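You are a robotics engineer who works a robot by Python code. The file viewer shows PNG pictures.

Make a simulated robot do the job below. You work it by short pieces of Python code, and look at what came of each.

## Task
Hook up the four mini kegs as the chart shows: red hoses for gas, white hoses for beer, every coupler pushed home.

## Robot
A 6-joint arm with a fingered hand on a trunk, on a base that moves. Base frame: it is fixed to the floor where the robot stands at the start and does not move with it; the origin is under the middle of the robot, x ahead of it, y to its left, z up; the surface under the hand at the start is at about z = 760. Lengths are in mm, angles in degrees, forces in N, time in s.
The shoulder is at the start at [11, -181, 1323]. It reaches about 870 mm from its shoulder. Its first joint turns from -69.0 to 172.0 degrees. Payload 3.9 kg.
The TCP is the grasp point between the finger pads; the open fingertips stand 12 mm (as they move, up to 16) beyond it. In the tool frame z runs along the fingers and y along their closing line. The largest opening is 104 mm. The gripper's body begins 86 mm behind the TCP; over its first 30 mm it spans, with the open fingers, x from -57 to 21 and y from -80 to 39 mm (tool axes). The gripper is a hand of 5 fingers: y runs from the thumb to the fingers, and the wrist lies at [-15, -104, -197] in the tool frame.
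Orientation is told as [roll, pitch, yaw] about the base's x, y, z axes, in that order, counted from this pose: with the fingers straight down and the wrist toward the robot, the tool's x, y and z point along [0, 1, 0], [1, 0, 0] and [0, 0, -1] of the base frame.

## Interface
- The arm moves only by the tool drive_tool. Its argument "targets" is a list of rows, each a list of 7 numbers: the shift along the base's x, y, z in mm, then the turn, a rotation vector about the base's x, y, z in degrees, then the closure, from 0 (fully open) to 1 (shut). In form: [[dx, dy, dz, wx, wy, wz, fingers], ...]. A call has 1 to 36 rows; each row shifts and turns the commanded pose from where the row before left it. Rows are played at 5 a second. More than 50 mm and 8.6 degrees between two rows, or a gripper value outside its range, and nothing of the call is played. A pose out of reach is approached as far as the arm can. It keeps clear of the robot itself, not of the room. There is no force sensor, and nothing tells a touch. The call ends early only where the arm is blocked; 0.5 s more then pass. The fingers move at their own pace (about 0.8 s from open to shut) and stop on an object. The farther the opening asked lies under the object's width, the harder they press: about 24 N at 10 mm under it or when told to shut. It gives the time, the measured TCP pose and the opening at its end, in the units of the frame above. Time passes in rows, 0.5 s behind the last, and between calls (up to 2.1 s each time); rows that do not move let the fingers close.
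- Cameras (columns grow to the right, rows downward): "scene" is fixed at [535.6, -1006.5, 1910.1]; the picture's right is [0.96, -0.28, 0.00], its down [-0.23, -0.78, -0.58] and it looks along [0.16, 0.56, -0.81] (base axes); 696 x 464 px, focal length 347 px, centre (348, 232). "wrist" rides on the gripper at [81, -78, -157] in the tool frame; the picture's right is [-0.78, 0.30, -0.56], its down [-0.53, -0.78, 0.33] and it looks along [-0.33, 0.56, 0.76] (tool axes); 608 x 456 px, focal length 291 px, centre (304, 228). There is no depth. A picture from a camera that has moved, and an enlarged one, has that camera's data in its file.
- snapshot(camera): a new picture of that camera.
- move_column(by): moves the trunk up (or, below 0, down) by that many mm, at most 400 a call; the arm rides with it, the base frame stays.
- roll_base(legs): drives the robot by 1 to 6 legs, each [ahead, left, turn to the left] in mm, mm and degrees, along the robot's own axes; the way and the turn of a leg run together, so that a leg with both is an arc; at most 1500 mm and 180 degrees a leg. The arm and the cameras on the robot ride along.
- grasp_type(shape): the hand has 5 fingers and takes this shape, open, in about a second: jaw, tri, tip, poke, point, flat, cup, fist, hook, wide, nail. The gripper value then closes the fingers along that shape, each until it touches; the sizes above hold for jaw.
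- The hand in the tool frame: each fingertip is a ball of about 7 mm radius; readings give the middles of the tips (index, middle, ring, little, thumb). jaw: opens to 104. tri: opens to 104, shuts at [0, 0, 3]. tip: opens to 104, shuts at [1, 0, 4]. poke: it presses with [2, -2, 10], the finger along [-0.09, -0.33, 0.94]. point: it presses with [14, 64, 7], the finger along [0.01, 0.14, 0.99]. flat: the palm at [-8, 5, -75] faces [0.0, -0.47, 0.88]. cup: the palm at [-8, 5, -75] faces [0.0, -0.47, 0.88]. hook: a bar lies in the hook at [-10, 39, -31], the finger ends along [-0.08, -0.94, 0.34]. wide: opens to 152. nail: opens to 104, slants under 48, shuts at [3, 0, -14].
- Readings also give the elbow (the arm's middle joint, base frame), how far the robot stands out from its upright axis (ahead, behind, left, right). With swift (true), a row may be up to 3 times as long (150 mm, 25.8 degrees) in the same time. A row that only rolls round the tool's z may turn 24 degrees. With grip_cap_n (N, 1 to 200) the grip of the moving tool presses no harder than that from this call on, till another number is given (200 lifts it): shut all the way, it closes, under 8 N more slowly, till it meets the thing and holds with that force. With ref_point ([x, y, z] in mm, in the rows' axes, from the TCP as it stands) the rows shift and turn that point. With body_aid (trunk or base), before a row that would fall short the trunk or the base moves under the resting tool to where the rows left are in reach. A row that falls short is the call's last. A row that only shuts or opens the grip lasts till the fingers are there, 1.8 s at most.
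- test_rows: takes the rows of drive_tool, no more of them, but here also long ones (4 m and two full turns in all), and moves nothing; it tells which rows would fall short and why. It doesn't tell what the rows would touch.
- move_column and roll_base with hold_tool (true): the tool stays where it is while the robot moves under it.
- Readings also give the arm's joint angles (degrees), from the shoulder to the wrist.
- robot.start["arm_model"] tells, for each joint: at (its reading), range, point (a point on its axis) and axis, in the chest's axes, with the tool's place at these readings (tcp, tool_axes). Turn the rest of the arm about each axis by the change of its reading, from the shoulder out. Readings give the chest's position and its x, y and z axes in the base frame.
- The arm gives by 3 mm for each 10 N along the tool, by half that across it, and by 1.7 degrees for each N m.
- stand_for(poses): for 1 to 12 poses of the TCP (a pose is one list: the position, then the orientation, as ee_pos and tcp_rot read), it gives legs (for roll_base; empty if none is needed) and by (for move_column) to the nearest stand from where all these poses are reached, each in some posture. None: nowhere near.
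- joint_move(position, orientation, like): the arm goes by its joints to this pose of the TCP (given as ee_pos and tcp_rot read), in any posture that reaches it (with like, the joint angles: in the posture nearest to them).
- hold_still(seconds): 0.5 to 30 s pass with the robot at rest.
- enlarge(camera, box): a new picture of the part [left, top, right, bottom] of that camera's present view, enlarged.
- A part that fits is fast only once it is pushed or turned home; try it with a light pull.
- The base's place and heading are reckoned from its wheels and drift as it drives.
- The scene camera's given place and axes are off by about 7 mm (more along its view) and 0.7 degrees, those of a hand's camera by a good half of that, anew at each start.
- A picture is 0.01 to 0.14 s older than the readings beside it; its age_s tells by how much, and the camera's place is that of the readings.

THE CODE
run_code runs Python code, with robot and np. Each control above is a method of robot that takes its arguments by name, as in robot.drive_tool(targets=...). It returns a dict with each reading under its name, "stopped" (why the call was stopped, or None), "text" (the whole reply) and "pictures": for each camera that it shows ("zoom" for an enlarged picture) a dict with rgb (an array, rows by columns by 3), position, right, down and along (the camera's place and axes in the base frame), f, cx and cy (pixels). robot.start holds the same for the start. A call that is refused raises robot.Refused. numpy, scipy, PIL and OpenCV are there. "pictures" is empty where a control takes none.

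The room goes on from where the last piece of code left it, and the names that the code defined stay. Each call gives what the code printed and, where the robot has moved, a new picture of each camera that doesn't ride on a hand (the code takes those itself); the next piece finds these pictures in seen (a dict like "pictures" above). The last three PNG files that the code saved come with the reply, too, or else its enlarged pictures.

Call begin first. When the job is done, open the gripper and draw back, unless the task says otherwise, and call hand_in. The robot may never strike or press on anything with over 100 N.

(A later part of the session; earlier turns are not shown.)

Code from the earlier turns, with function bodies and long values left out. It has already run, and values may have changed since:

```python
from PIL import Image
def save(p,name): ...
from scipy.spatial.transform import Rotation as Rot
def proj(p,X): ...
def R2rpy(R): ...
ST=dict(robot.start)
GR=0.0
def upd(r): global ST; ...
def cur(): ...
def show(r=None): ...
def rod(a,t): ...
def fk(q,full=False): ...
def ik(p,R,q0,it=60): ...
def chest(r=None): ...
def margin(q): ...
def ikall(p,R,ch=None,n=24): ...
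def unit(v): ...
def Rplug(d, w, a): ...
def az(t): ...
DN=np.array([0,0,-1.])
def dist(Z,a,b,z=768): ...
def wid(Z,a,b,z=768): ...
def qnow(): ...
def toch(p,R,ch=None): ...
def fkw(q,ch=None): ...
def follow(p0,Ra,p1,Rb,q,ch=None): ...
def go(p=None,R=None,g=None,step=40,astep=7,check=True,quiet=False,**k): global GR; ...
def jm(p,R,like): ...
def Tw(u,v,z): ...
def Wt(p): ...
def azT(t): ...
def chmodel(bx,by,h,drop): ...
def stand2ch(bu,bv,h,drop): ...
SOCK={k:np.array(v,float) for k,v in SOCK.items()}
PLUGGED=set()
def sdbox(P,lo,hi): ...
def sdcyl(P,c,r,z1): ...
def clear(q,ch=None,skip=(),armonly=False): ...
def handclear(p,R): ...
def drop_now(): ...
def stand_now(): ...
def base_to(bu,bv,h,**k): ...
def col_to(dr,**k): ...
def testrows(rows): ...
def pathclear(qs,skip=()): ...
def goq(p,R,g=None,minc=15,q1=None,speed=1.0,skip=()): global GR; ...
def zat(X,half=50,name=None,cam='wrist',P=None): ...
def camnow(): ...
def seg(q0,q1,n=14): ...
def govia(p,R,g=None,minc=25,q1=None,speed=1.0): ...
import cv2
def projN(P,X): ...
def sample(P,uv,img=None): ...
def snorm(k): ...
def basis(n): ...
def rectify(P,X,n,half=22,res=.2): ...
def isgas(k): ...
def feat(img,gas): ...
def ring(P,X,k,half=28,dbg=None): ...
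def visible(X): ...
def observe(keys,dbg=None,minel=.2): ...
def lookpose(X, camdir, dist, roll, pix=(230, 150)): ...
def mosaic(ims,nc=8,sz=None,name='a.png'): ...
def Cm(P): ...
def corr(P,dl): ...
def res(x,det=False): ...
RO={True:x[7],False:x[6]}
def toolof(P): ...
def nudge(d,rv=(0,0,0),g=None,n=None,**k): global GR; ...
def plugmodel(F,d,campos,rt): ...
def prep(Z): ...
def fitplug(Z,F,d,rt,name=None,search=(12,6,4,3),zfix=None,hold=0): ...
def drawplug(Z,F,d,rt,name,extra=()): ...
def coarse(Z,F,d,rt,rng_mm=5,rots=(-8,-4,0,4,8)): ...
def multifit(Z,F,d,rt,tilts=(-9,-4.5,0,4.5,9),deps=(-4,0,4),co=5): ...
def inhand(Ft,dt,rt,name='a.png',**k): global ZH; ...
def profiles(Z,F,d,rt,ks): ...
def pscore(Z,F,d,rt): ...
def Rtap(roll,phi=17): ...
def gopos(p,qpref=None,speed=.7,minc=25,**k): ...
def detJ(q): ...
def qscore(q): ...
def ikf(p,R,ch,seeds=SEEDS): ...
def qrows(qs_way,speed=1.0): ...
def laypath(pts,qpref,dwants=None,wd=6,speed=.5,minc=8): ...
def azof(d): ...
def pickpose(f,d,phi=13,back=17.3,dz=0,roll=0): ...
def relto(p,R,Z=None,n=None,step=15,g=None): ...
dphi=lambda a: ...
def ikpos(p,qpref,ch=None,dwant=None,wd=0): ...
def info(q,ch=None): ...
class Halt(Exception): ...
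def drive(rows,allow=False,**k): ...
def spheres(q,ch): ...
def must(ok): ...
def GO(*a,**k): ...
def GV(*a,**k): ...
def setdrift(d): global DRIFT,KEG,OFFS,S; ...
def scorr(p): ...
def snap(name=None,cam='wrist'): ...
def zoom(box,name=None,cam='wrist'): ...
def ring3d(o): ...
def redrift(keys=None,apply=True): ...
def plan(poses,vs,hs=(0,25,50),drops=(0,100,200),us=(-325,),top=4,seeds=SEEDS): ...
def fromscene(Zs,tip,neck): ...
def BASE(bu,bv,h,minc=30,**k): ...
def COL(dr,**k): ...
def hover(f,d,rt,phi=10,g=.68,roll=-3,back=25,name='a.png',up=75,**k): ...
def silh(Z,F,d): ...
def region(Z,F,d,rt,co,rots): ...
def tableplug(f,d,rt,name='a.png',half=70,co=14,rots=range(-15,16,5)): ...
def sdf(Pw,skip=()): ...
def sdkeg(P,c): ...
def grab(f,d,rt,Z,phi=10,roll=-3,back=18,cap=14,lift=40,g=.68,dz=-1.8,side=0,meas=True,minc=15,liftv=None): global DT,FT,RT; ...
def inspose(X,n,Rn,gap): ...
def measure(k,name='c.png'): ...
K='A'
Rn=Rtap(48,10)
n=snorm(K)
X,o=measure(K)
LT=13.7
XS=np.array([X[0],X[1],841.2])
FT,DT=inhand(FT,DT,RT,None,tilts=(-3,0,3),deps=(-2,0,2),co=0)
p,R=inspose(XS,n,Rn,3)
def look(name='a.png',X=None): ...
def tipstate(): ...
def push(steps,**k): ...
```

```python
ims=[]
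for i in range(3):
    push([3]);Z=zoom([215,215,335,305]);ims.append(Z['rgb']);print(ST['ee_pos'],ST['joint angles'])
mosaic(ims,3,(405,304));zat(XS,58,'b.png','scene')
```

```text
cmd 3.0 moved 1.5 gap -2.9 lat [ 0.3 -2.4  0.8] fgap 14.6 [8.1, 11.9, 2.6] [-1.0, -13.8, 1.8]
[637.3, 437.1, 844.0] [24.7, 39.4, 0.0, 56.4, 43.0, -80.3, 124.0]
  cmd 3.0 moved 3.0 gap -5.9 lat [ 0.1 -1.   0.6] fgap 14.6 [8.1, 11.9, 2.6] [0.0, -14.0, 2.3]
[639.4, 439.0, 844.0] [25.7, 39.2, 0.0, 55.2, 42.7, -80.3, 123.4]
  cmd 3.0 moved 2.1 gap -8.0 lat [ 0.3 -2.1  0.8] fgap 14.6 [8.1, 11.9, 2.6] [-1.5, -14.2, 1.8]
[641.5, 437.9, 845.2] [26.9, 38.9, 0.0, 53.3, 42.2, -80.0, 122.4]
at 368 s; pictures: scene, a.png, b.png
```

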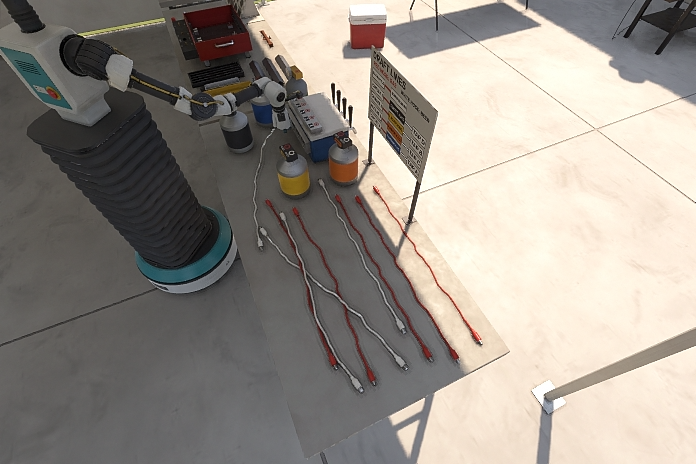

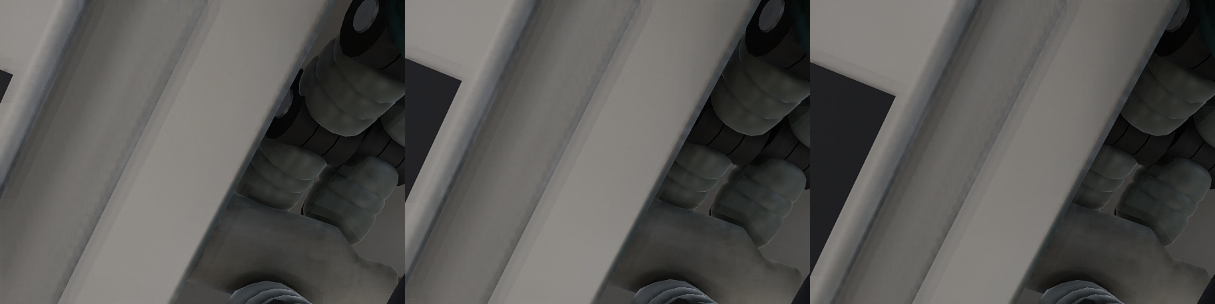

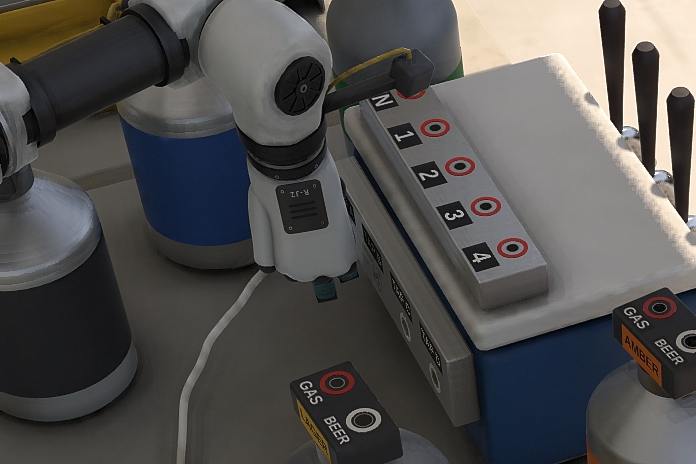

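```python
ims=[]
for i in range(3):
    push([2.5],grip_cap_n=24);Z=zoom([215,215,335,305]);ims.append(Z['rgb']);print(ST['ee_pos'],ST['tcp_rot'])
    if tipstate()[0]<-14.5: break
mosaic(ims,3,(405,304));zat(XS,58,'b.png','scene')
```

```text
cmd 2.5 moved 2.7 gap -10.7 lat [ 0.3 -1.9 -0.7] fgap 13.3 [6.4, 10.7, 3.1] [-2.0, -13.9, 1.7]
[642.6, 438.6, 844.5] [1.9, 47.4, -91.6]
  cmd 2.5 moved -0.4 gap -10.2 lat [ 0.2 -1.4 -0. ] fgap 13.6 [6.4, 10.7, 3.1] [-2.0, -13.9, 1.7]
[644.6, 437.9, 843.4] [1.6, 47.5, -91.7]
  cmd 2.5 moved 2.6 gap -12.9 lat [ 0.2 -1.2 -1.5] fgap 13.5 [6.4, 10.7, 3.1] [-2.9, -13.1, 2.1]
[644.7, 439.0, 844.7] [1.3, 47.5, -91.8]
at 370 s; pictures: scene, a.png, b.png
```

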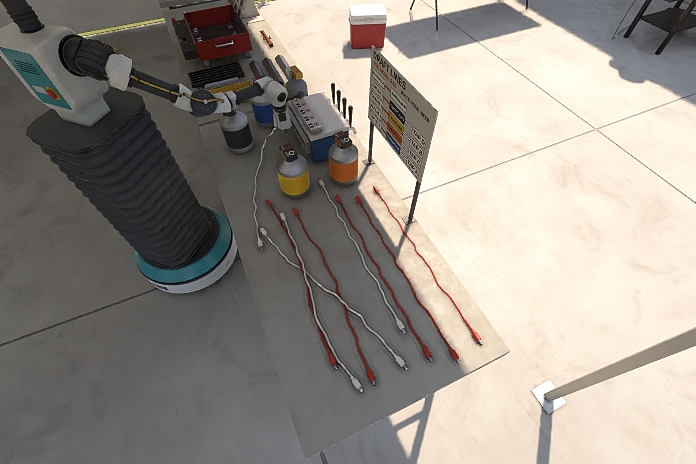

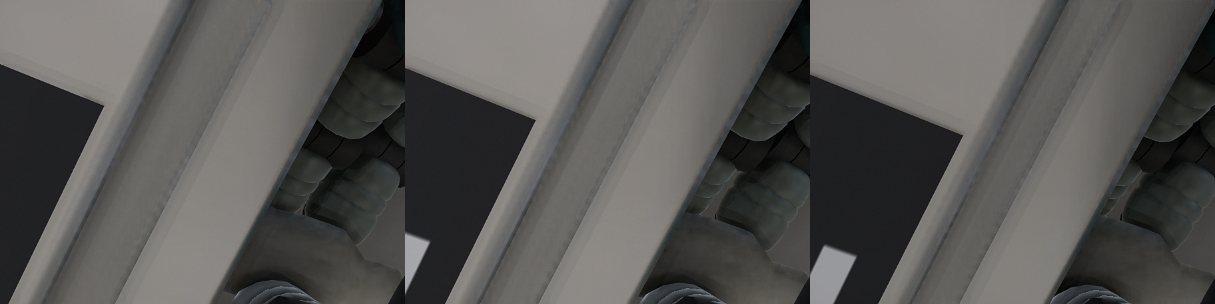

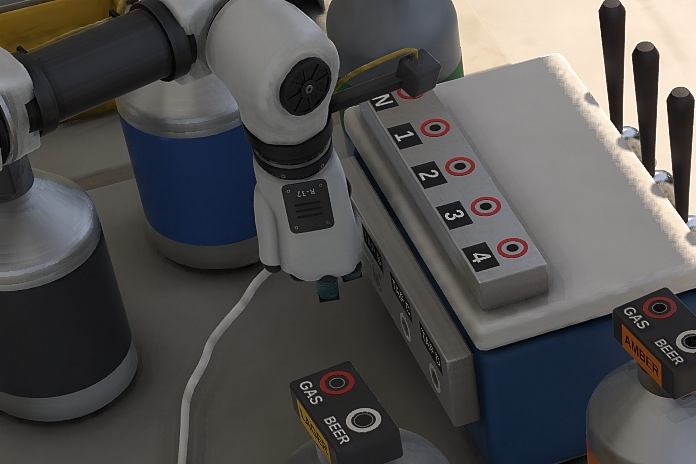

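```python
def rearlook(name='a.png'):
    p,R=cur();Z=zat(p+R@(FT-DT*18),50);p,R=toolof(Z);F=p+R@FT;d=R@DT
    im=np.asarray(Z['rgb']).astype(float);im=np.ascontiguousarray(np.clip(im*min(2.5,235/np.percentile(im,97)),0,255).astype(np.uint8))
    cv2.polylines(im,[np.round(silh(Z,F,d)).astype(np.int32)],True,(0,255,0),1);Image.fromarray(im).save(name)
    print('px/mm',round(Z['f']/((F-Z['position'])@Z['along']),2));return Z
Z=rearlook();W=snap('b.png')
```

```text
px/mm 9.72
at 370 s; pictures: a.png, b.png
```

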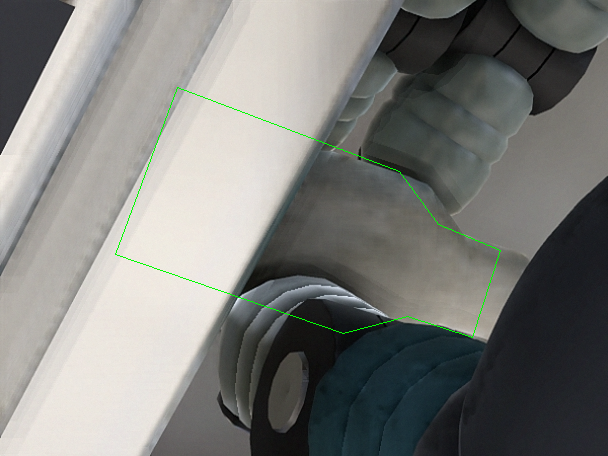

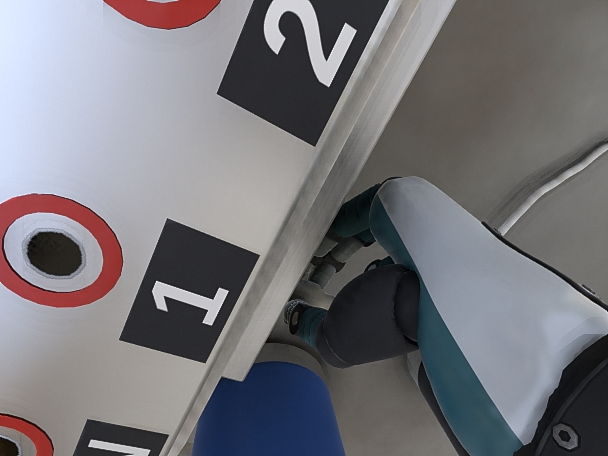

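```python
def camoff(k):
    P=snap();o=ring(P,SOCK[k],k);return ring3d(o)-SOCK[k],o['inl']
def st(k='o1'):
    e,inl=camoff(k);g,lat=tipstate();print('  gap(read)',round(g,1),'gap(ring)',round(g-float(e@n),1),'ring off',e,inl,ST['tcp_rot'],ST['fingertips'][0],ST['fingertips'][4])
st();ims=[]
for i in range(3):
    nudge(-n*2,n=2);st();rearlook('a.png');ims.append(np.array(Image.open('a.png'))[100:400,250:600])
mosaic(ims,3)
```

```text
gap(read) -12.9 gap(ring) -14.6 ring off [-1.8 -0.  -0.5] 0.7777777777777778 [1.3, 47.5, -91.8] [6.4, 10.7, 3.1] [-2.9, -13.1, 2.1]
  gap(read) -14.7 gap(ring) -17.8 ring off [-3.2  0.2 -0. ] 0.9444444444444444 [1.4, 47.4, -92.1] [8.0, 12.1, 3.0] [-4.8, -13.2, 1.9]
px/mm 9.72
  gap(read) -16.5 gap(ring) -18.2 ring off [-1.7  0.3  0.1] 1.0 [1.4, 47.4, -92.1] [8.0, 12.1, 3.0] [-5.7, -13.4, 2.1]
px/mm 9.72
  gap(read) -17.5 gap(ring) -20.8 ring off [-3.4 -0.4 -0.1] 1.0 [1.4, 47.4, -92.1] [6.8, 11.1, 3.3] [-7.6, -12.5, 0.9]
px/mm 9.72
at 373 s; pictures: scene, a.png
```

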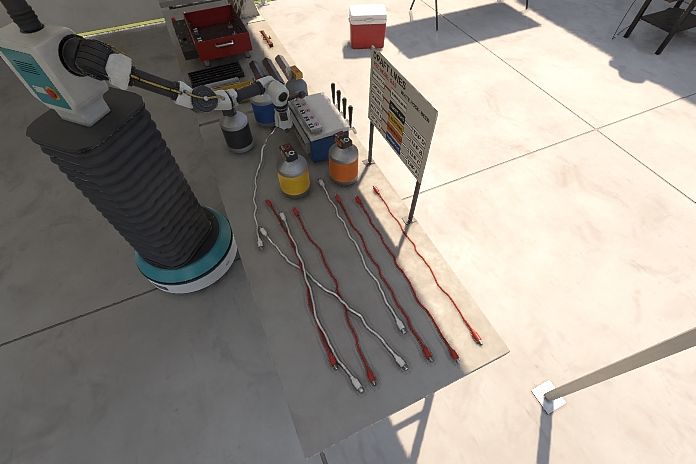

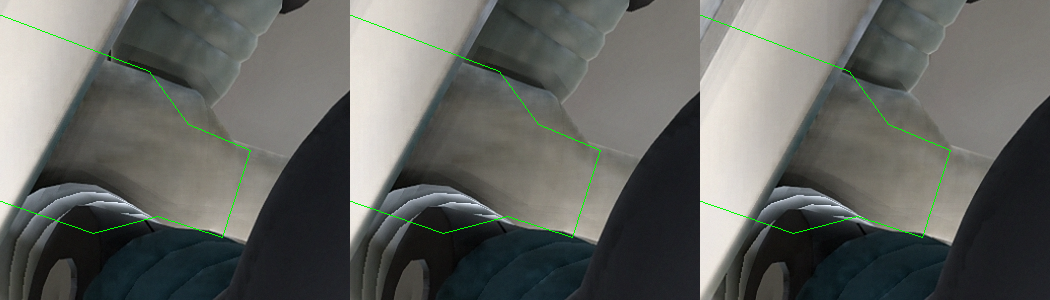

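```python
nudge(n*5,n=2);nudge([0,0,0],g=.7);p,R=cur()
nudge(-R[:,2]*35+n*8,n=3);nudge(n*55+[0,0,10],n=3);show()
Z=zat(SOCK['A']+n*15,50,'a.png');W=snap('b.png');zat(XS,58,'c.png','scene')
```

```text
t 377.4 pos [587.2, 405.2, 877.9] rot [2.3, 47.6, -91.5] gap 32.8 q [2.2, 52.3, 0.0, 84.8, 57.5, -79.5, 140.8] base [-86.5, 398.6, 52.6] stop None
at 377 s; pictures: scene, a.png, b.png, c.png
```

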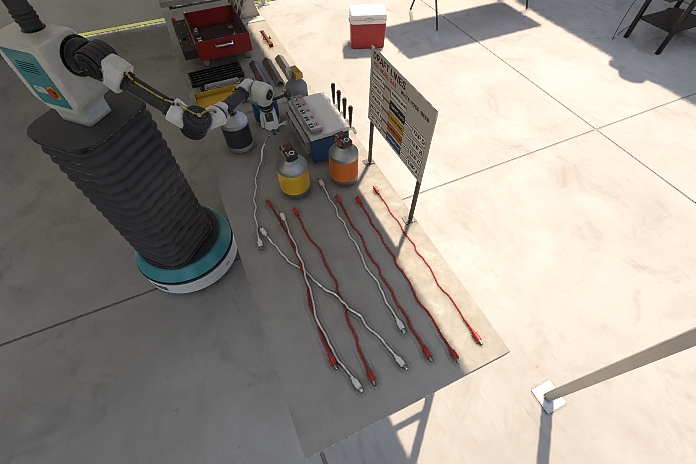

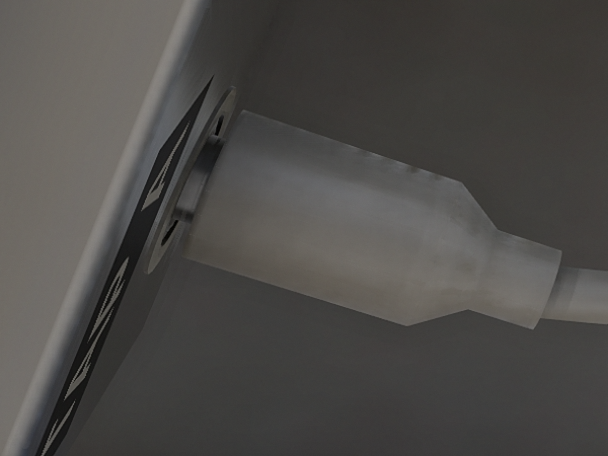

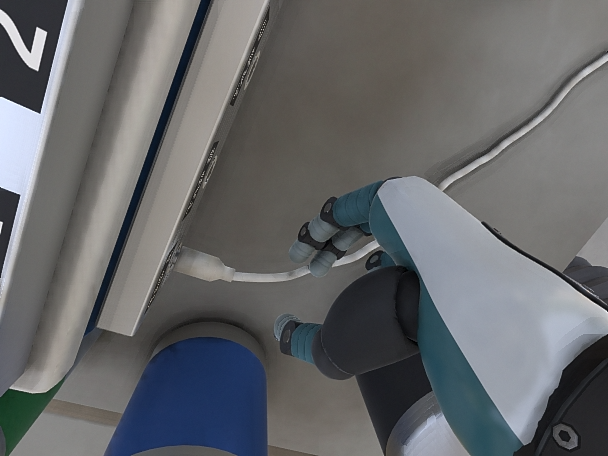

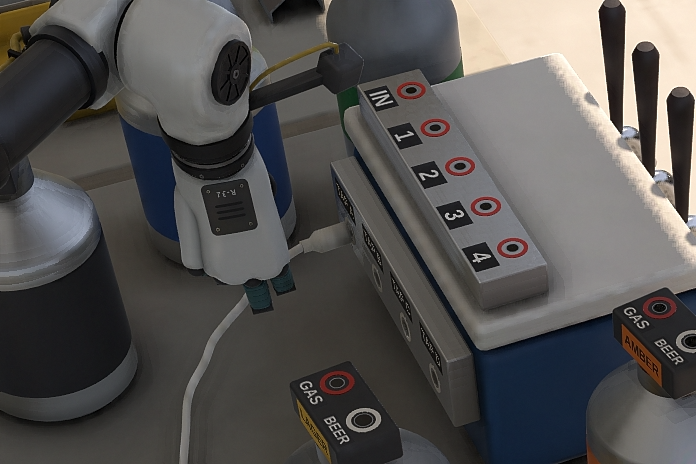

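```python
print(tipstate(),R[:,2]@n*-35)
def seat(k,rt,name='a.png',gap0=2.):
    nn=snorm(k);Z=zat(SOCK[k]+nn*15,50)
    out=multifit(Z,SOCK[k]+nn*gap0,-nn,rt,tilts=(0,),deps=(0,),co=4);F,d,q=out[0];drawplug(Z,F,d,rt,name)
    print('plug face',F-SOCK[k],'d',d*100,round(q,2));return Z,F,d
Z,F,d=seat('A',5.0)
im=np.clip(np.asarray(Z['rgb']).astype(float)[60:300,110:330]*2.2,0,255).astype(np.uint8);Image.fromarray(cv2.resize(im,None,fx=3,fy=3,interpolation=cv2.INTER_CUBIC)).save('b.png')
print(Z['f']/((F-Z['position'])@Z['along']))
```

```text
(48.363622647384936, array([  3.7, -25.5,  35. ])) 5.683969592034284
plug face [-2.7 -0.4 -0.2] d [98.4 17.5  1.1] 0.54
8.638311865302136
at 377 s; pictures: a.png, b.png
```

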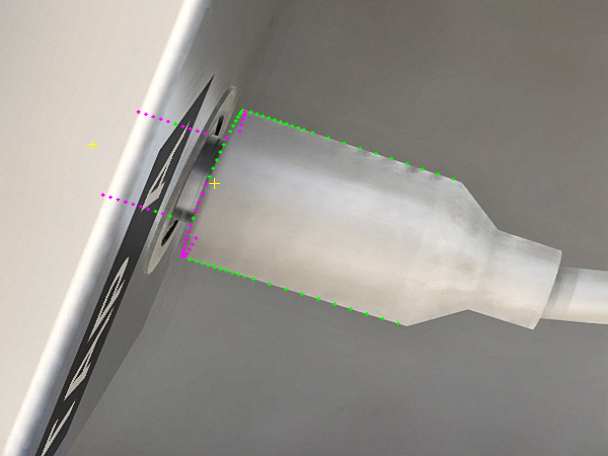

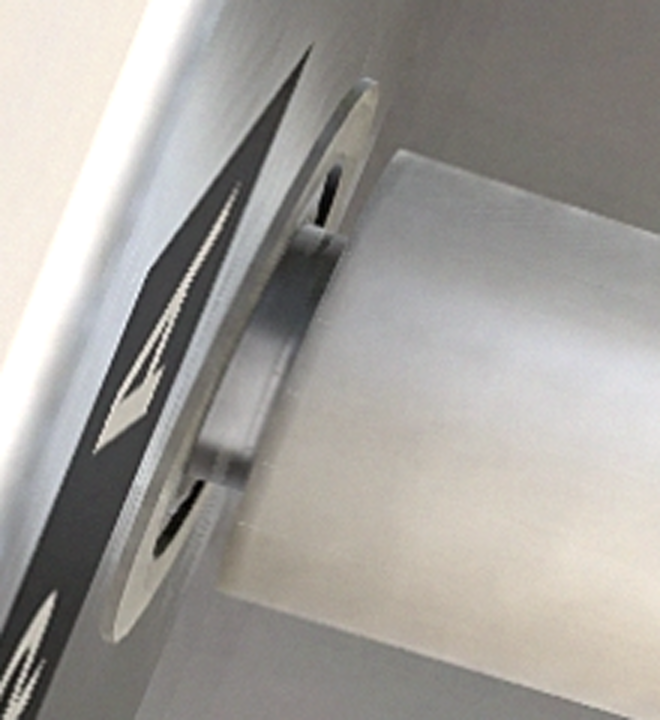

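```python
PLUGGED.add('A')
for phi in (35,50,65):
    for roll in (30,50,70):
        R=Rtap(roll,phi);p=SOCK['A']+n*39-R@[.5,0,3.3];q=ikf(p,R,chest(),[qnow()])
        print(phi,roll,None if q is None else (np.round(q),round(qscore(q)),clear(q,skip=('plA',))))
```

```text
35 30 (array([ 11.,  28.,   0.,  75.,   0., -74., 152.]), 16, (-25, 'kegs', 27))
35 50 (array([  2.,  37.,   0.,  81.,  24., -59., 158.]), 10, (-8, 'kegs', 29))
35 70 (array([ -4.,  43.,   0.,  80.,  49., -40., 155.]), 13, (13, 'kegs', 29))
50 30 (array([  8.,  23.,   0.,  73., -18., -65., 169.]), -1, (-52, 'kegs', 29))
50 50 None
50 70 None
65 30 None
65 50 None
65 70 None
at 377 s; pictures: none, as the robot has not moved
```

```python
upd(robot.grasp_type(shape='tip'));nudge([0,0,0],g=.7)
Rr=Rtap(60,20);p=SOCK['A']+n*40-Rr@[.5,0,3.3]+[0,0,-.4];q=ikf(p,Rr,chest(),[qnow()]);print(q,clear(q,skip=('plA',)))
GV(p-Rr[:,2]*35,Rr,minc=10);relto(p,Rr,step=8);relto(p,Rr)
nudge([0,0,0],g=1.,grip_cap_n=24);print(ST['finger_gap'],ST['fingertips'][0],ST['fingertips'][4])
p0=toolof(snap())[0];ims=[]
def plugpos():
    Z=zat(SOCK['A']+n*20,55);ims.append(np.clip(Z['rgb']*1.8,0,255));return Z
plugpos()
for i in range(5):
    nudge(-n*3,n=2);pn=toolof(snap())[0];print(3*(i+1),round(float((p0-pn)@n),1),ST['finger_gap'],ST['fingertips'][0],ST['fingertips'][4],ST['tcp_rot']);plugpos()
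    if 3*(i+1)-(p0-pn)@n>7.5 or ST['fingertips'][4][0]<-9: break
mosaic(ims,3,(405,304))
```

```text
[  4.6  44.9   0.   73.7  54.9 -58.2 134.9] (40, 'box', 8)
t 381.2 pos [616.9, 407.4, 861.2] rot [19.5, 60.1, -82.5] gap 31.2 q [-4.8, 52.9, 0.0, 81.8, 61.3, -54.8, 140.4] base [-86.5, 398.6, 52.6] stop None
9.2 [1.9, 11.4, 3.8] [0.1, -10.1, 3.7]
3 0.2 7.5 [1.2, 11.3, 3.9] [-0.7, -8.9, 3.1] [19.9, 60.0, -82.2]
6 1.3 6.7 [0.9, 10.7, 3.9] [-2.2, -8.7, 3.2] [19.6, 59.9, -82.4]
9 1.9 6.7 [1.3, 10.8, 4.7] [-2.2, -8.7, 3.2] [19.2, 60.0, -82.6]
12 3.4 6.7 [1.3, 10.8, 4.7] [-3.7, -9.3, 3.5] [18.8, 60.1, -83.0]
at 388 s; pictures: scene, a.png
```

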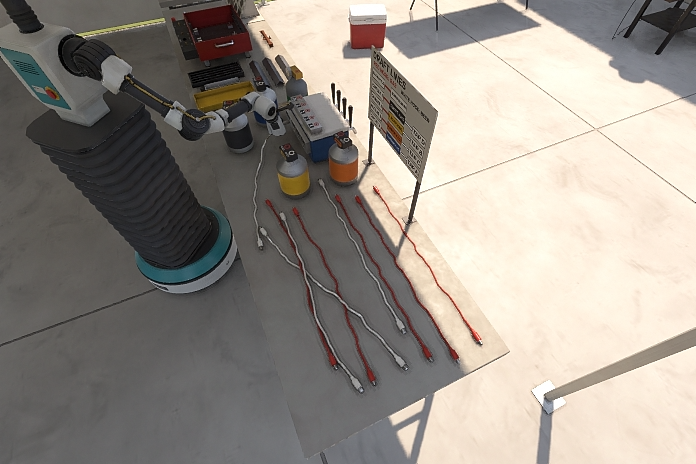

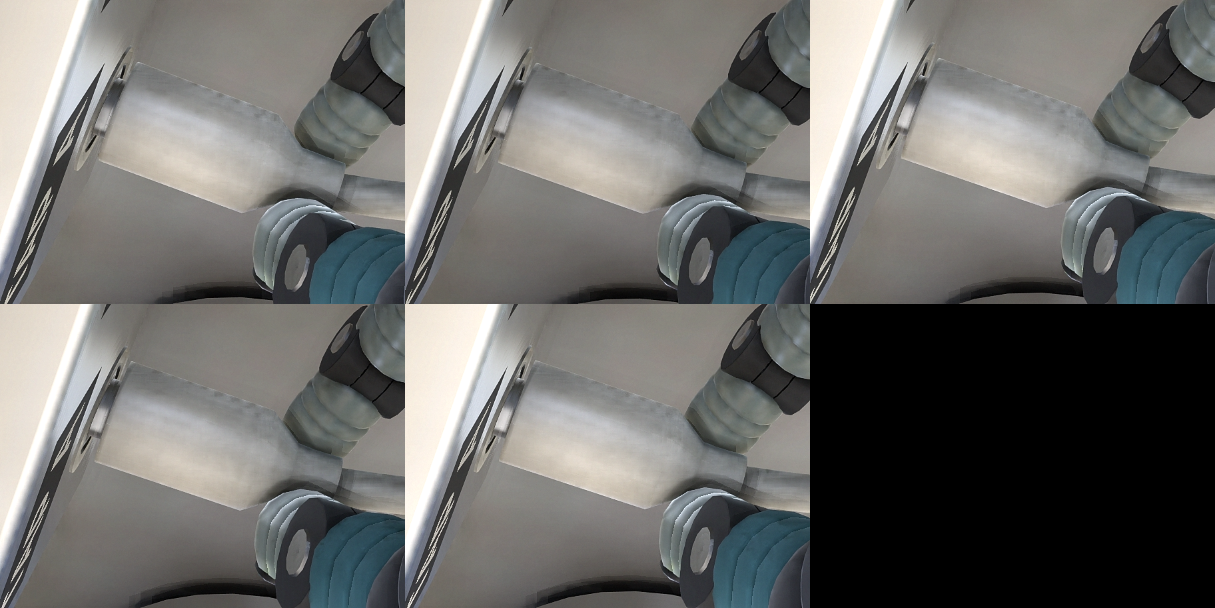

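```python
def gapview(k,rt,ims):
    nn=snorm(k);Z=zat(SOCK[k]+nn*15,50)
    F,d,q=multifit(Z,SOCK[k]+nn*2,-nn,rt,tilts=(0,),deps=(0,),co=4)[0];u,v=proj(Z,F)
    im=np.asarray(Z['rgb']).astype(np.float32);im=cv2.getRectSubPix(im,(170,250),(float(u-10),float(v)));im=np.clip(im*240/np.percentile(im,98),0,255).astype(np.uint8)
    ims.append(cv2.resize(im,None,fx=2,fy=2,interpolation=cv2.INTER_CUBIC));print('px/mm',round(2*Z['f']/((F-Z['position'])@Z['along']),1),'face',F-SOCK[k])
ims=[];gapview('A',5.0,ims)
nudge(n*9,n=3);print(ST['finger_gap'],ST['fingertips'][0],ST['fingertips'][4],round(float((p0-toolof(snap())[0])@n),1));gapview('A',5.0,ims)
nudge(n*5,n=3);print(ST['finger_gap'],ST['fingertips'][0],ST['fingertips'][4],round(float((p0-toolof(snap())[0])@n),1));gapview('A',5.0,ims)
mosaic(ims,3)
```

```text
px/mm 19.2 face [-2.3 -0.3 -1.7]
6.6 [0.9, 11.3, 3.2] [-0.9, -9.1, 3.3] 1.3
px/mm 19.2 face [-2.8 -0.5 -1.5]
6.5 [1.2, 10.9, 4.0] [-0.7, -8.8, 3.1] -0.3
px/mm 19.3 face [-2.7 -1.5  1. ]
at 390 s; pictures: scene, a.png
```

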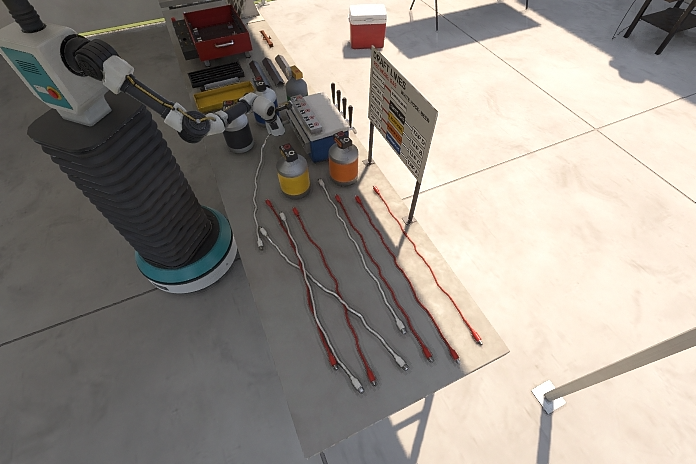

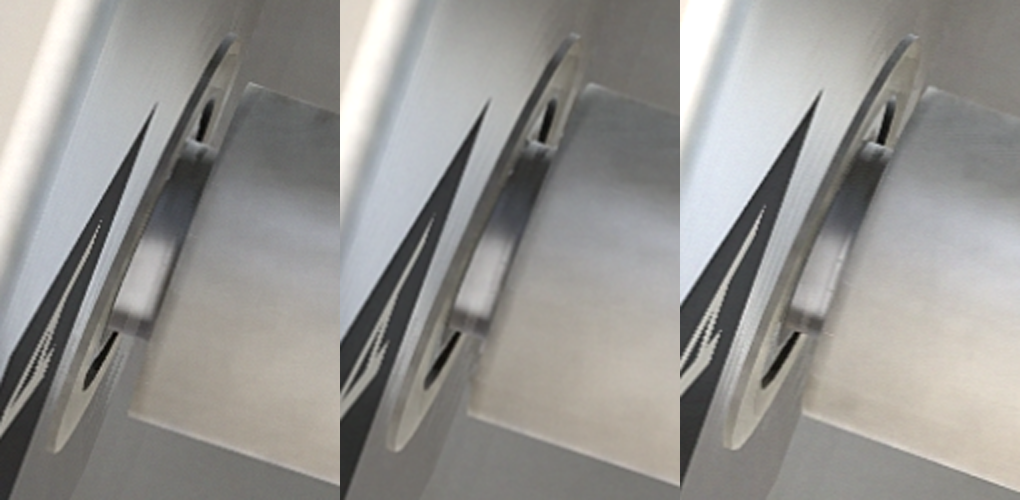

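```python
ims=[]
for i in range(2):
    nudge(n*2,n=2);print(ST['finger_gap'],ST['fingertips'][0],ST['fingertips'][4],round(float((p0-toolof(snap())[0])@n),1));gapview('A',5.0,ims)
nudge(-n*6,n=2);nudge(-n*12,n=4);print(ST['finger_gap'],ST['fingertips'][0],ST['fingertips'][4],round(float((p0-toolof(snap())[0])@n),1));nudge(n*11,n=3);gapview('A',5.0,ims)
mosaic(ims,3)
```

```text
6.5 [1.2, 10.9, 4.0] [1.4, -8.8, 2.6] -1.0
px/mm 19.3 face [-3.2 -0.2 -0.4]
6.5 [1.2, 10.9, 4.0] [1.4, -8.8, 2.6] -2.5
px/mm 19.3 face [-4.1 -0.9 -0.7]
6.5 [1.2, 10.9, 4.0] [-4.2, -8.6, 2.1] 2.5
px/mm 19.3 face [-4.8 -1.1 -0.4]
at 394 s; pictures: scene, a.png
```

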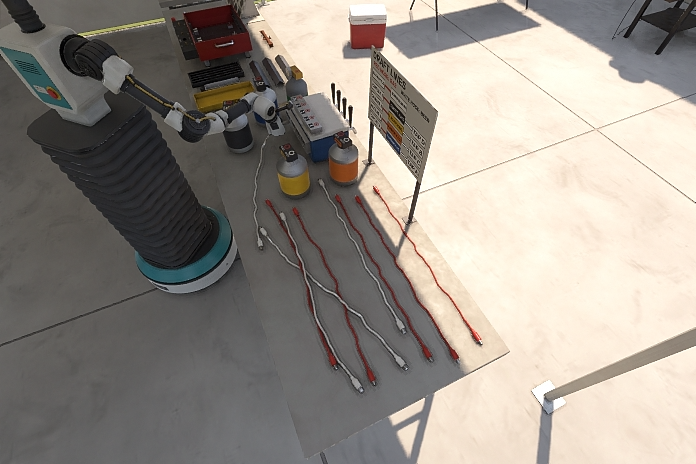

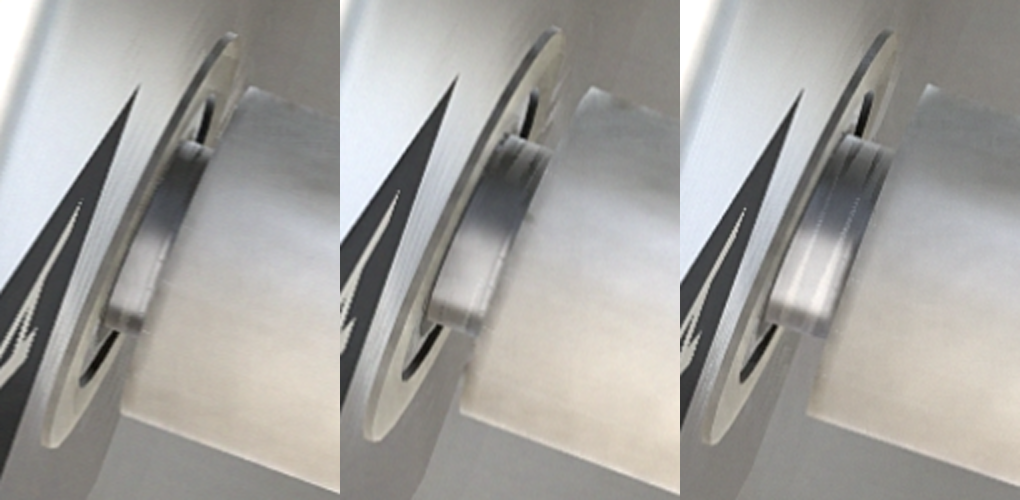

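```python
def mstate(): 
    pn=toolof(snap())[0];e=pn-p0;print('  m',round(float(-e@n),1),'lat',e-n*(e@n),ST['finger_gap'],ST['fingertips'][0],ST['fingertips'][4],ST['tcp_rot'])
def wiggle(r_=1.5,turns=1,adv=0,nper=6):
    e1,e2=basis(n);pts=[np.zeros(3)]+[r_*(np.cos(t)*e1+np.sin(t)*e2) for t in np.arange(turns*nper)*2*np.pi/nper]+[np.zeros(3)]
    D=np.diff(np.array(pts),axis=0)-n*adv/(len(pts)-1);return drive([[*map(float,d),0,0,0,float(GR)] for d in D])
ims=[];mstate()
nudge(-n*9,n=3);mstate();gapview('A',5.0,ims)
wiggle(2,2);mstate();gapview('A',5.0,ims)
wiggle(3,2);mstate();gapview('A',5.0,ims)
mosaic(ims,3)
```

```text
m -0.6 lat [ 0.3 -2.2  0.9] 6.3 [1.2, 10.9, 4.0] [-0.5, -7.8, 3.1] [19.8, 60.1, -82.3]
  m 1.7 lat [ 0.4 -2.9 -0.3] 6.3 [1.2, 10.9, 4.0] [-2.4, -7.9, 2.9] [19.1, 60.1, -82.7]
px/mm 19.2 face [-3.8 -1.3 -2.1]
  m 3.2 lat [ 0.4 -2.9  0.2] 6.3 [1.2, 10.9, 4.0] [-4.2, -8.4, 1.8] [18.7, 60.1, -83.0]
px/mm 19.3 face [-3.2 -1.2 -0.8]
  m 1.5 lat [ 0.2 -1.5 -1.1] 6.5 [1.2, 10.9, 4.0] [-4.2, -8.4, 1.8] [19.0, 60.2, -82.8]
px/mm 19.3 face [-5.2  0.3 -2.3]
at 401 s; pictures: scene, a.png
```

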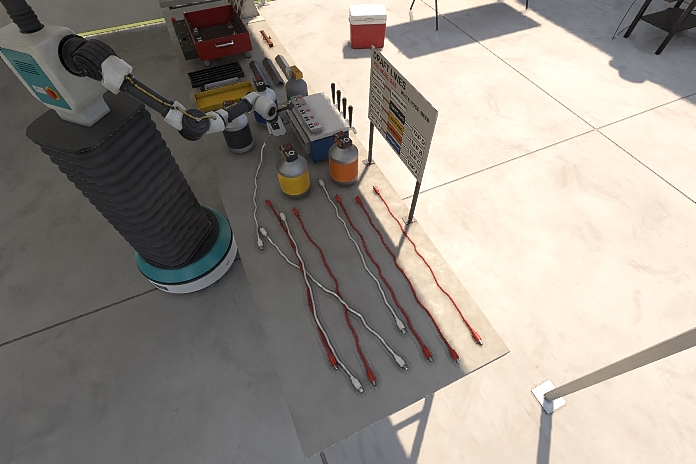

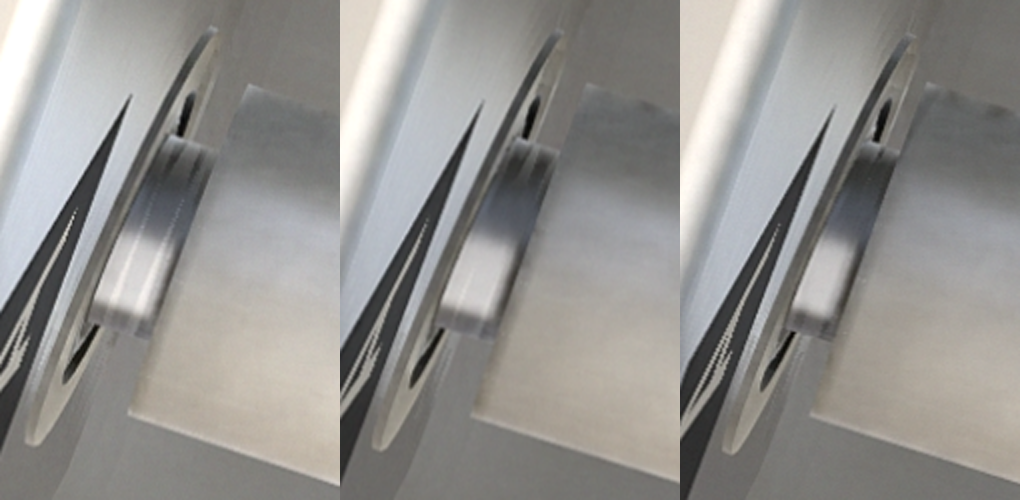

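```python
def ringline(Z,k):
    # fit the ring's outer ellipse in the picture (works at grazing angles), return 3-D centre
    nn=snorm(k);e1,e2=basis(nn);X=SOCK[k].copy();v=unit(X-Z['position']);a1=unit(np.cross(nn,v));a2=np.cross(v,a1);lg=prep(Z)
    w=np.cross(nn,a1);w=w*np.sign(w@-v)
    th=np.radians(np.r_[np.linspace(-115,115,70)]);circ=RO[isgas(k)]*(np.cos(th)[:,None]*w+np.sin(th)[:,None]*a1)
    gx=cv2.Sobel(lg,cv2.CV_32F,1,0,ksize=3);gy=cv2.Sobel(lg,cv2.CV_32F,0,1,ksize=3);G=np.clip(np.sqrt((gx**2+gy**2).sum(-1)),0,.8).astype(np.float32)
    best=(-1,)
    for i in np.arange(-4,4.01,.2):
        js=np.arange(-4,4.01,.15);uv=projN(Z,X+i*a1+js[:,None,None]*a2+circ[None]);sc=sample(Z,uv,G).mean(1)
        if sc.max()>best[0]: best=(sc.max(),X+i*a1+js[sc.argmax()]*a2)
    return best[1],circ
def gapview(k,rt,ims,gap0=2):
    nn=snorm(k);Z=zat(SOCK[k]+nn*15,50)
    F,d,q=multifit(Z,SOCK[k]+nn*gap0,-nn,rt,tilts=(0,),deps=(0,),co=4)[0];u,v=proj(Z,F)
    Xr,circ=ringline(Z,k);vv=unit(F-Z['position']);a1=unit(np.cross(nn,vv));a2=np.cross(vv,a1)
    gap=((F-Z['position'])/((F-Z['position'])@vv)*((Xr-Z['position'])@vv)+Z['position']-Xr)@a2/(nn@a2)
    im=np.asarray(Z['rgb']).astype(np.float32);im=np.ascontiguousarray(np.clip(im*240/np.percentile(im,98),0,255).astype(np.uint8))
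    for p_ in projN(Z,Xr+circ[::5]): cv2.circle(im,(int((p_[0]-.5)*8),int((p_[1]-.5)*8)),5,(0,255,0),-1,cv2.LINE_AA,3)
    im=cv2.getRectSubPix(im,(170,250),(float(u-10),float(v)));ims.append(cv2.resize(im,None,fx=1.6,fy=1.6,interpolation=cv2.INTER_CUBIC))
    print('  gap',round(float(gap),2),'tilt',round(float(np.degrees(np.arcsin(d@a1))),1),'score',round(q,2));return gap
ims=[];p,R=cur();ty=unit(R[:,1]-n*(R[:,1]@n));tz=np.cross(n,ty)*np.sign(np.cross(n,ty)@R[:,2])
gapview('A',5.0,ims)
for d_ in (-2*ty,-2*ty,2*ty+2*tz,-4*tz):
    nudge(d_,n=3);mstate();gapview('A',5.0,ims)
nudge(2*tz,n=2)
mosaic(ims,5)
```

```text
gap 2.61 tilt -4.1 score 0.55
  m 3.8 lat [ 0.2 -1.5  0.8] 6.6 [1.0, 12.1, 3.8] [-4.2, -8.4, 1.8] [18.7, 60.2, -83.2]
  gap 2.42 tilt -4.1 score 0.54
  m 4.3 lat [ 0.2 -1.3  0.6] 6.6 [1.0, 12.1, 3.8] [-3.0, -7.9, 2.2] [18.5, 59.9, -83.3]
  gap 0.63 tilt -2.8 score 0.5
  m 4.9 lat [ 0.2 -1.5 -0.1] 6.6 [1.0, 12.1, 3.8] [-3.1, -7.9, 2.4] [19.0, 60.0, -82.8]
  gap 0.38 tilt -2.7 score 0.46
  m 4.6 lat [ 0.3 -1.8  1.3] 6.6 [1.0, 12.1, 3.8] [-2.9, -7.4, 2.0] [18.7, 60.0, -83.1]
  gap 0.36 tilt -3.0 score 0.49
at 405 s; pictures: scene, a.png
```

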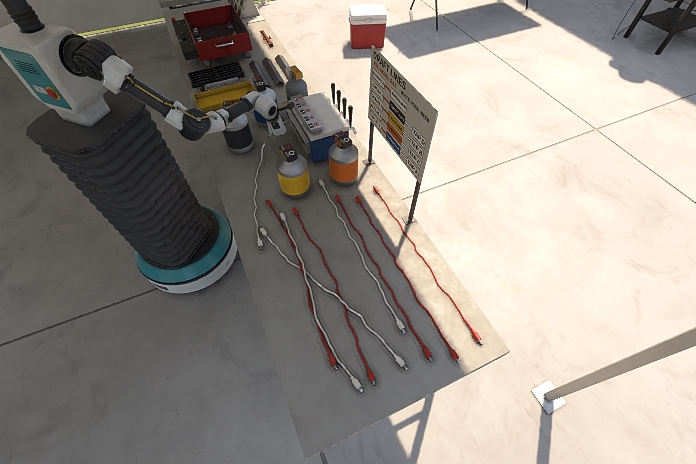

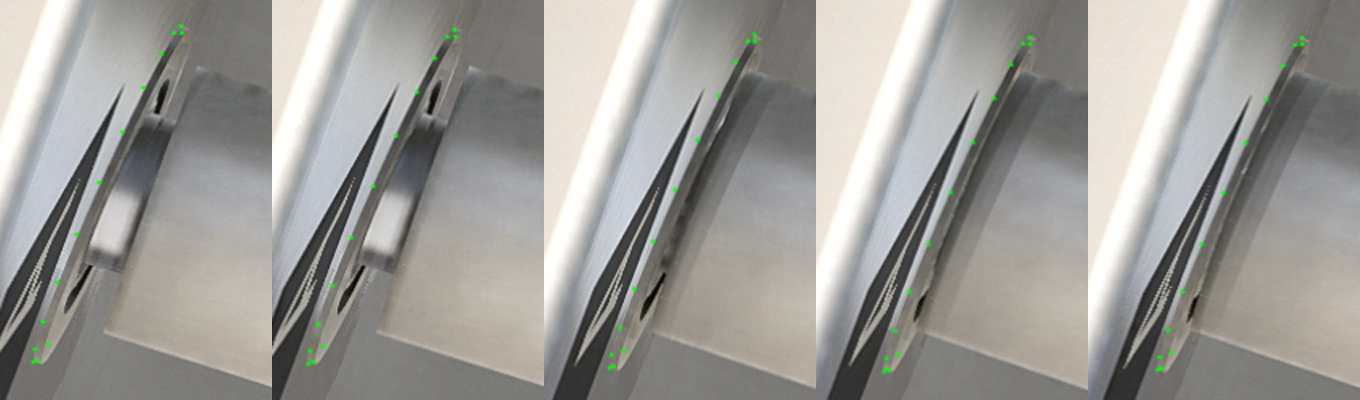

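```python
ims=[]
nudge(-3*ty-n*1,n=3);mstate();gapview('A',5.0,ims,0)
wiggle(1.5,1);mstate();gapview('A',5.0,ims,0)
nudge(n*8,n=3);mstate();gapview('A',5.0,ims,0)
nudge(n*3,n=3);mstate();gapview('A',5.0,ims,0)
mosaic(ims,4)
```

```text
m 5.9 lat [ 0.3 -1.8  2.6] 6.6 [1.0, 12.1, 3.8] [-2.9, -7.4, 2.0] [18.4, 59.9, -83.4]
  gap -4.36 tilt -2.8 score 0.43
  m 5.8 lat [ 0.1 -0.4  3.2] 6.5 [1.0, 12.1, 3.8] [-2.9, -7.4, 2.0] [18.7, 60.0, -83.2]
  gap 0.19 tilt -1.0 score 0.46
  m 3.5 lat [ 0.  -0.3  4.4] 6.4 [1.0, 12.1, 3.8] [-1.0, -8.4, 2.6] [19.6, 59.8, -82.4]
  gap 0.19 tilt -0.5 score 0.48
  m 1.9 lat [-0.1  0.8  5.9] 6.4 [1.0, 12.1, 3.8] [-1.0, -8.4, 2.6] [20.0, 59.8, -82.1]
  gap 1.65 tilt 1.1 score 0.54
at 409 s; pictures: scene, a.png
```

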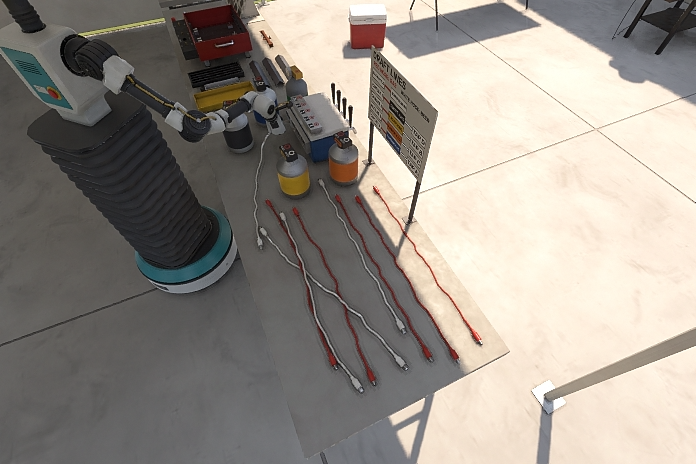

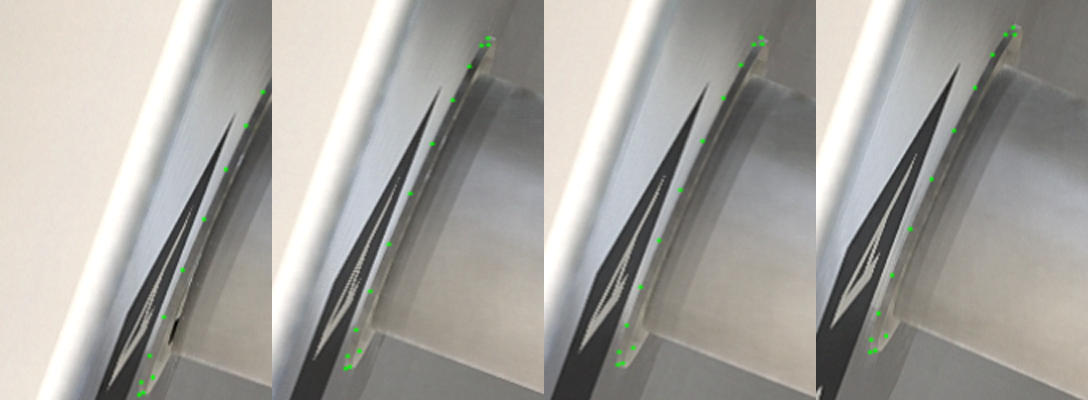

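```python
nudge(-n*3+2*ty,n=2);nudge([0,0,0],g=.68);p,R=cur();nudge(-R[:,2]*35+n*5,n=3);nudge(n*15+[0,0,10],n=2)
ims=[];gapview('A',5.0,ims,0);mosaic(ims,1)
nudge(n*25+[0,0,60],n=3);must(gopos(Tw(260,220,1130),[30,35,0,95,20,-70,70]));zoom([170,100,400,340],'b.png','scene');zat(SOCK['A'],58,'c.png','scene')
```

```text
gap -1.57 tilt 0.0 score 0.56
t 424.6 pos [522.2, 295.6, 1132.2] rot [-50.5, -46.7, 13.8] gap 34.4 q [-19.4, 45.9, 0.0, 121.0, -53.1, -98.3, 54.2] base [-86.5, 398.6, 52.6] stop None
  T [ 258.1  218.6 1132.2] plugdir [ 49.4  54.8 -67.5]
at 425 s; pictures: scene, a.png, b.png, c.png
```

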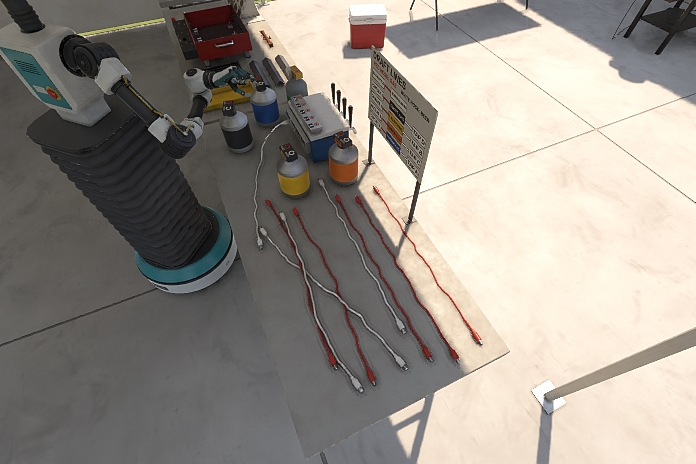

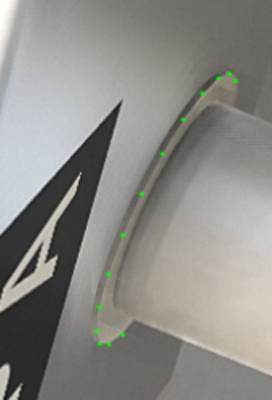

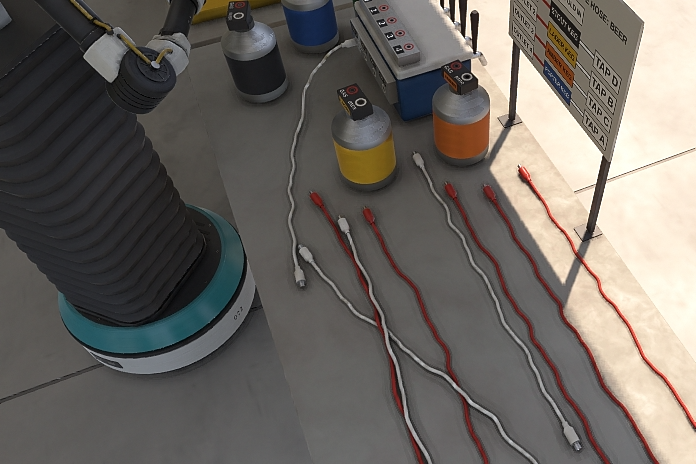

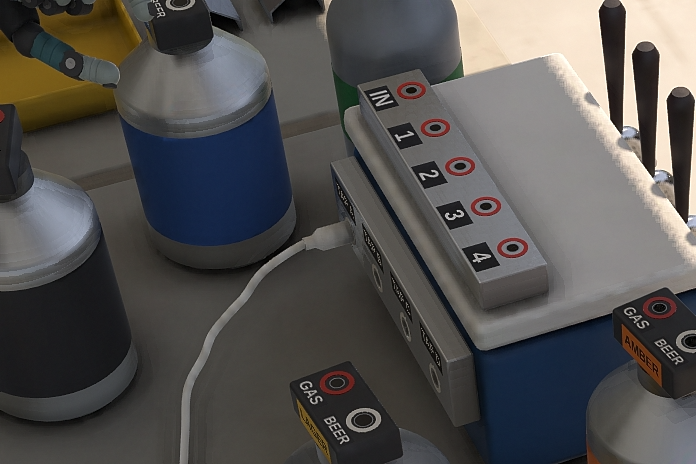

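```python
Zs=zat(Tw(65,-250,769),58,'a.png','scene')
def Rins(al,phi): return Rplug(DN,azT(al)*(1 if phi<90 else -1),phi)
def FTof(phi,back=17.5): return np.array([0,0,3.5])+back*dphi(phi)
for al in (-30,0,30,60):
    R=Rins(al,174);p=SOCK['pB']-R@FTof(174)
    print('al',al,handclear(p,R));plan([(p,R),(p+[0,0,70],R)],range(400,1100,100),hs=(-20,0,25,50),drops=(0,150,300),seeds=[[20,20,0,90,40,-50,100],[20,30,0,90,100,-50,60]],top=2)
```

```text
al -30 [(7, 'kegp', 10), (98, 'kegs', 6), (120, 'bottle', 8)]
   (8.7, 9, (33, 'left', 9), (-325, 700, 25, 150), [[31, 10, 81, -76, -92, 159], [37, 10, 86, -76, -94, 149]])
   (7.1, 7, (38, 'left', 9), (-325, 800, 25, 150), [[24, 25, 86, -61, -92, 161], [30, 27, 92, -60, -95, 150]])
al 0 [(10, 'kegp', 10), (67, 'kegs', 6), (140, 'bottle', 8)]
   (21.5, 22, (52, 'left', 9), (-325, 1000, 0, 150), [[30, 28, 77, -36, -35, 146], [35, 29, 84, -25, -44, 134]])
   (16.3, 16, (67, 'table', 9), (-325, 700, 25, 150), [[13, 21, 105, -54, -72, 152], [20, 23, 111, -49, -78, 140]])
al 30 [(3, 'kegp', 10), (8, 'kegs', 1), (133, 'bottle', 9)]
   (10.7, 17, (26, 'kegs', 17), (-325, 600, 25, 150), [[8, 21, 113, -36, -49, 139], [15, 23, 121, -27, -61, 128]])
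   (6.7, 25, (20, 'kegs', 17), (-325, 900, 0, 300), [[39, 50, 111, 22, -47, 117], [52, 48, 111, 28, -59, 110]])
al 60 [(-24, 'kegs', 0), (7, 'kegp', 10), (107, 'box', 6)]
   (-21.3, 29, (-22, 'kegs', 16), (-325, 800, 0, 300), [[46, 49, 109, 66, -45, 82], [58, 47, 107, 65, -56, 84]])
   (-22.7, 21, (-24, 'kegs', 16), (-325, 700, 0, 300), [[50, 27, 117, 44, -61, 86], [61, 26, 116, 44, -70, 89]])
at 425 s; pictures: a.png
```

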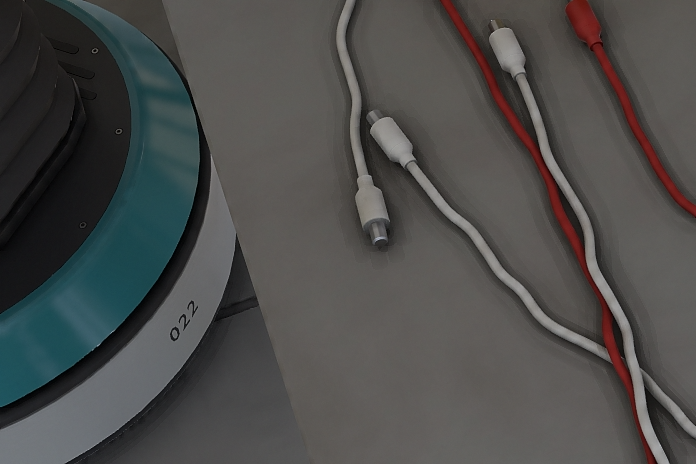

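```python
fa,da=fromscene(Zs,(381,242),(364,178))
pp,Rp=pickpose(fa,da,175,18,-1.8,3);print(Wt(pp),R2rpy(Rp))
o=plan([(pp,Rp),(pp+[0,0,80]+da*50,Rp)],range(-100,500,100),hs=(0,25),drops=(0,100),us=(-330,-420),top=4)
```

```text
scene plug [  85.  -253.4  769.3] -94.3 55
[  86.3 -234.9  771.3] [-5.  -3.   3.9]
   (41.3, 41, (150, 'table', 15), (-420, 200, 0, 100), [[9, 31, 91, 23, -58, 5], [9, 45, 96, 35, -62, 9]])
   (38.2, 38, (156, 'table', 15), (-420, 300, 0, 100), [[14, 41, 76, 39, -50, -6], [16, 52, 78, 50, -56, -6]])
   (29.4, 29, (155, 'table', 15), (-420, 200, 0, 0), [[13, 23, 68, 20, -42, -5], [11, 34, 79, 29, -51, -2]])
   (29.2, 29, (136, 'table', 15), (-420, 0, 25, 0), [[-15, 23, 94, -8, -48, 44], [-28, 45, 109, 3, -53, 58]])
at 425 s; pictures: none, as the robot has not moved
```

```python
QTR=np.array([45,30,0,105,10,-70,30.]);print(info(QTR),spheres(QTR,chest())[:,2].min())
GV(*fkw(QTR),q1=QTR)
BASE(-400,200,0);COL(80)
def hover(f,d,rt,phi=10,g=.68,roll=None,back=None,name='a.png',up=75,**k):
    roll=(-3 if phi<90 else 3) if roll is None else roll;back=(25 if phi<90 else 55) if back is None else back
    pp,Rp=pickpose(f,d,phi,17.3,-1.8,roll);xh=unit([Rp[0,0],Rp[1,0],0])
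    GV(pp+[0,0,up]-xh*back,Rp,g=g)
    return tableplug(f,d,rt,name,**k)
upd(robot.grasp_type(shape='tri'))
fa,da,Z=hover(fa,da,5.0,phi=175,co=22,half=80)
```

```text
q[45, 30, 0, 105, 10, -70, 30] T[399, 539, 1337] det -0.76 d[-43, 90, 4] z[54, 47, -70] cl(104, 'kegs', 32) 1141.1343321330555
t 428.3 pos [617.5, 633.2, 1335.8] rot [18.6, -42.5, 22.1] gap 34.4 q [45.6, 28.8, 0.0, 105.3, 8.7, -71.0, 29.6] base [-86.5, 398.6, 52.6] stop None
stand (-400, 198, 0.5, -1.0) None
stand (-400, 198, 0.5, 80.0) None
t 437.9 pos [418.6, -232.7, 844.8] rot [-5.3, -2.9, 3.7] gap 33.7 q [3.1, 46.4, 0.0, 97.8, 33.7, -58.2, 12.0] base [-126.1, 182.1, 8.7] stop None
plug [  79.6 -245.9  769.4] az -94.6 contrast 0.76 score 0.64 free-fit z 770.5 tilt -0.1
at 438 s; pictures: scene, a.png
```

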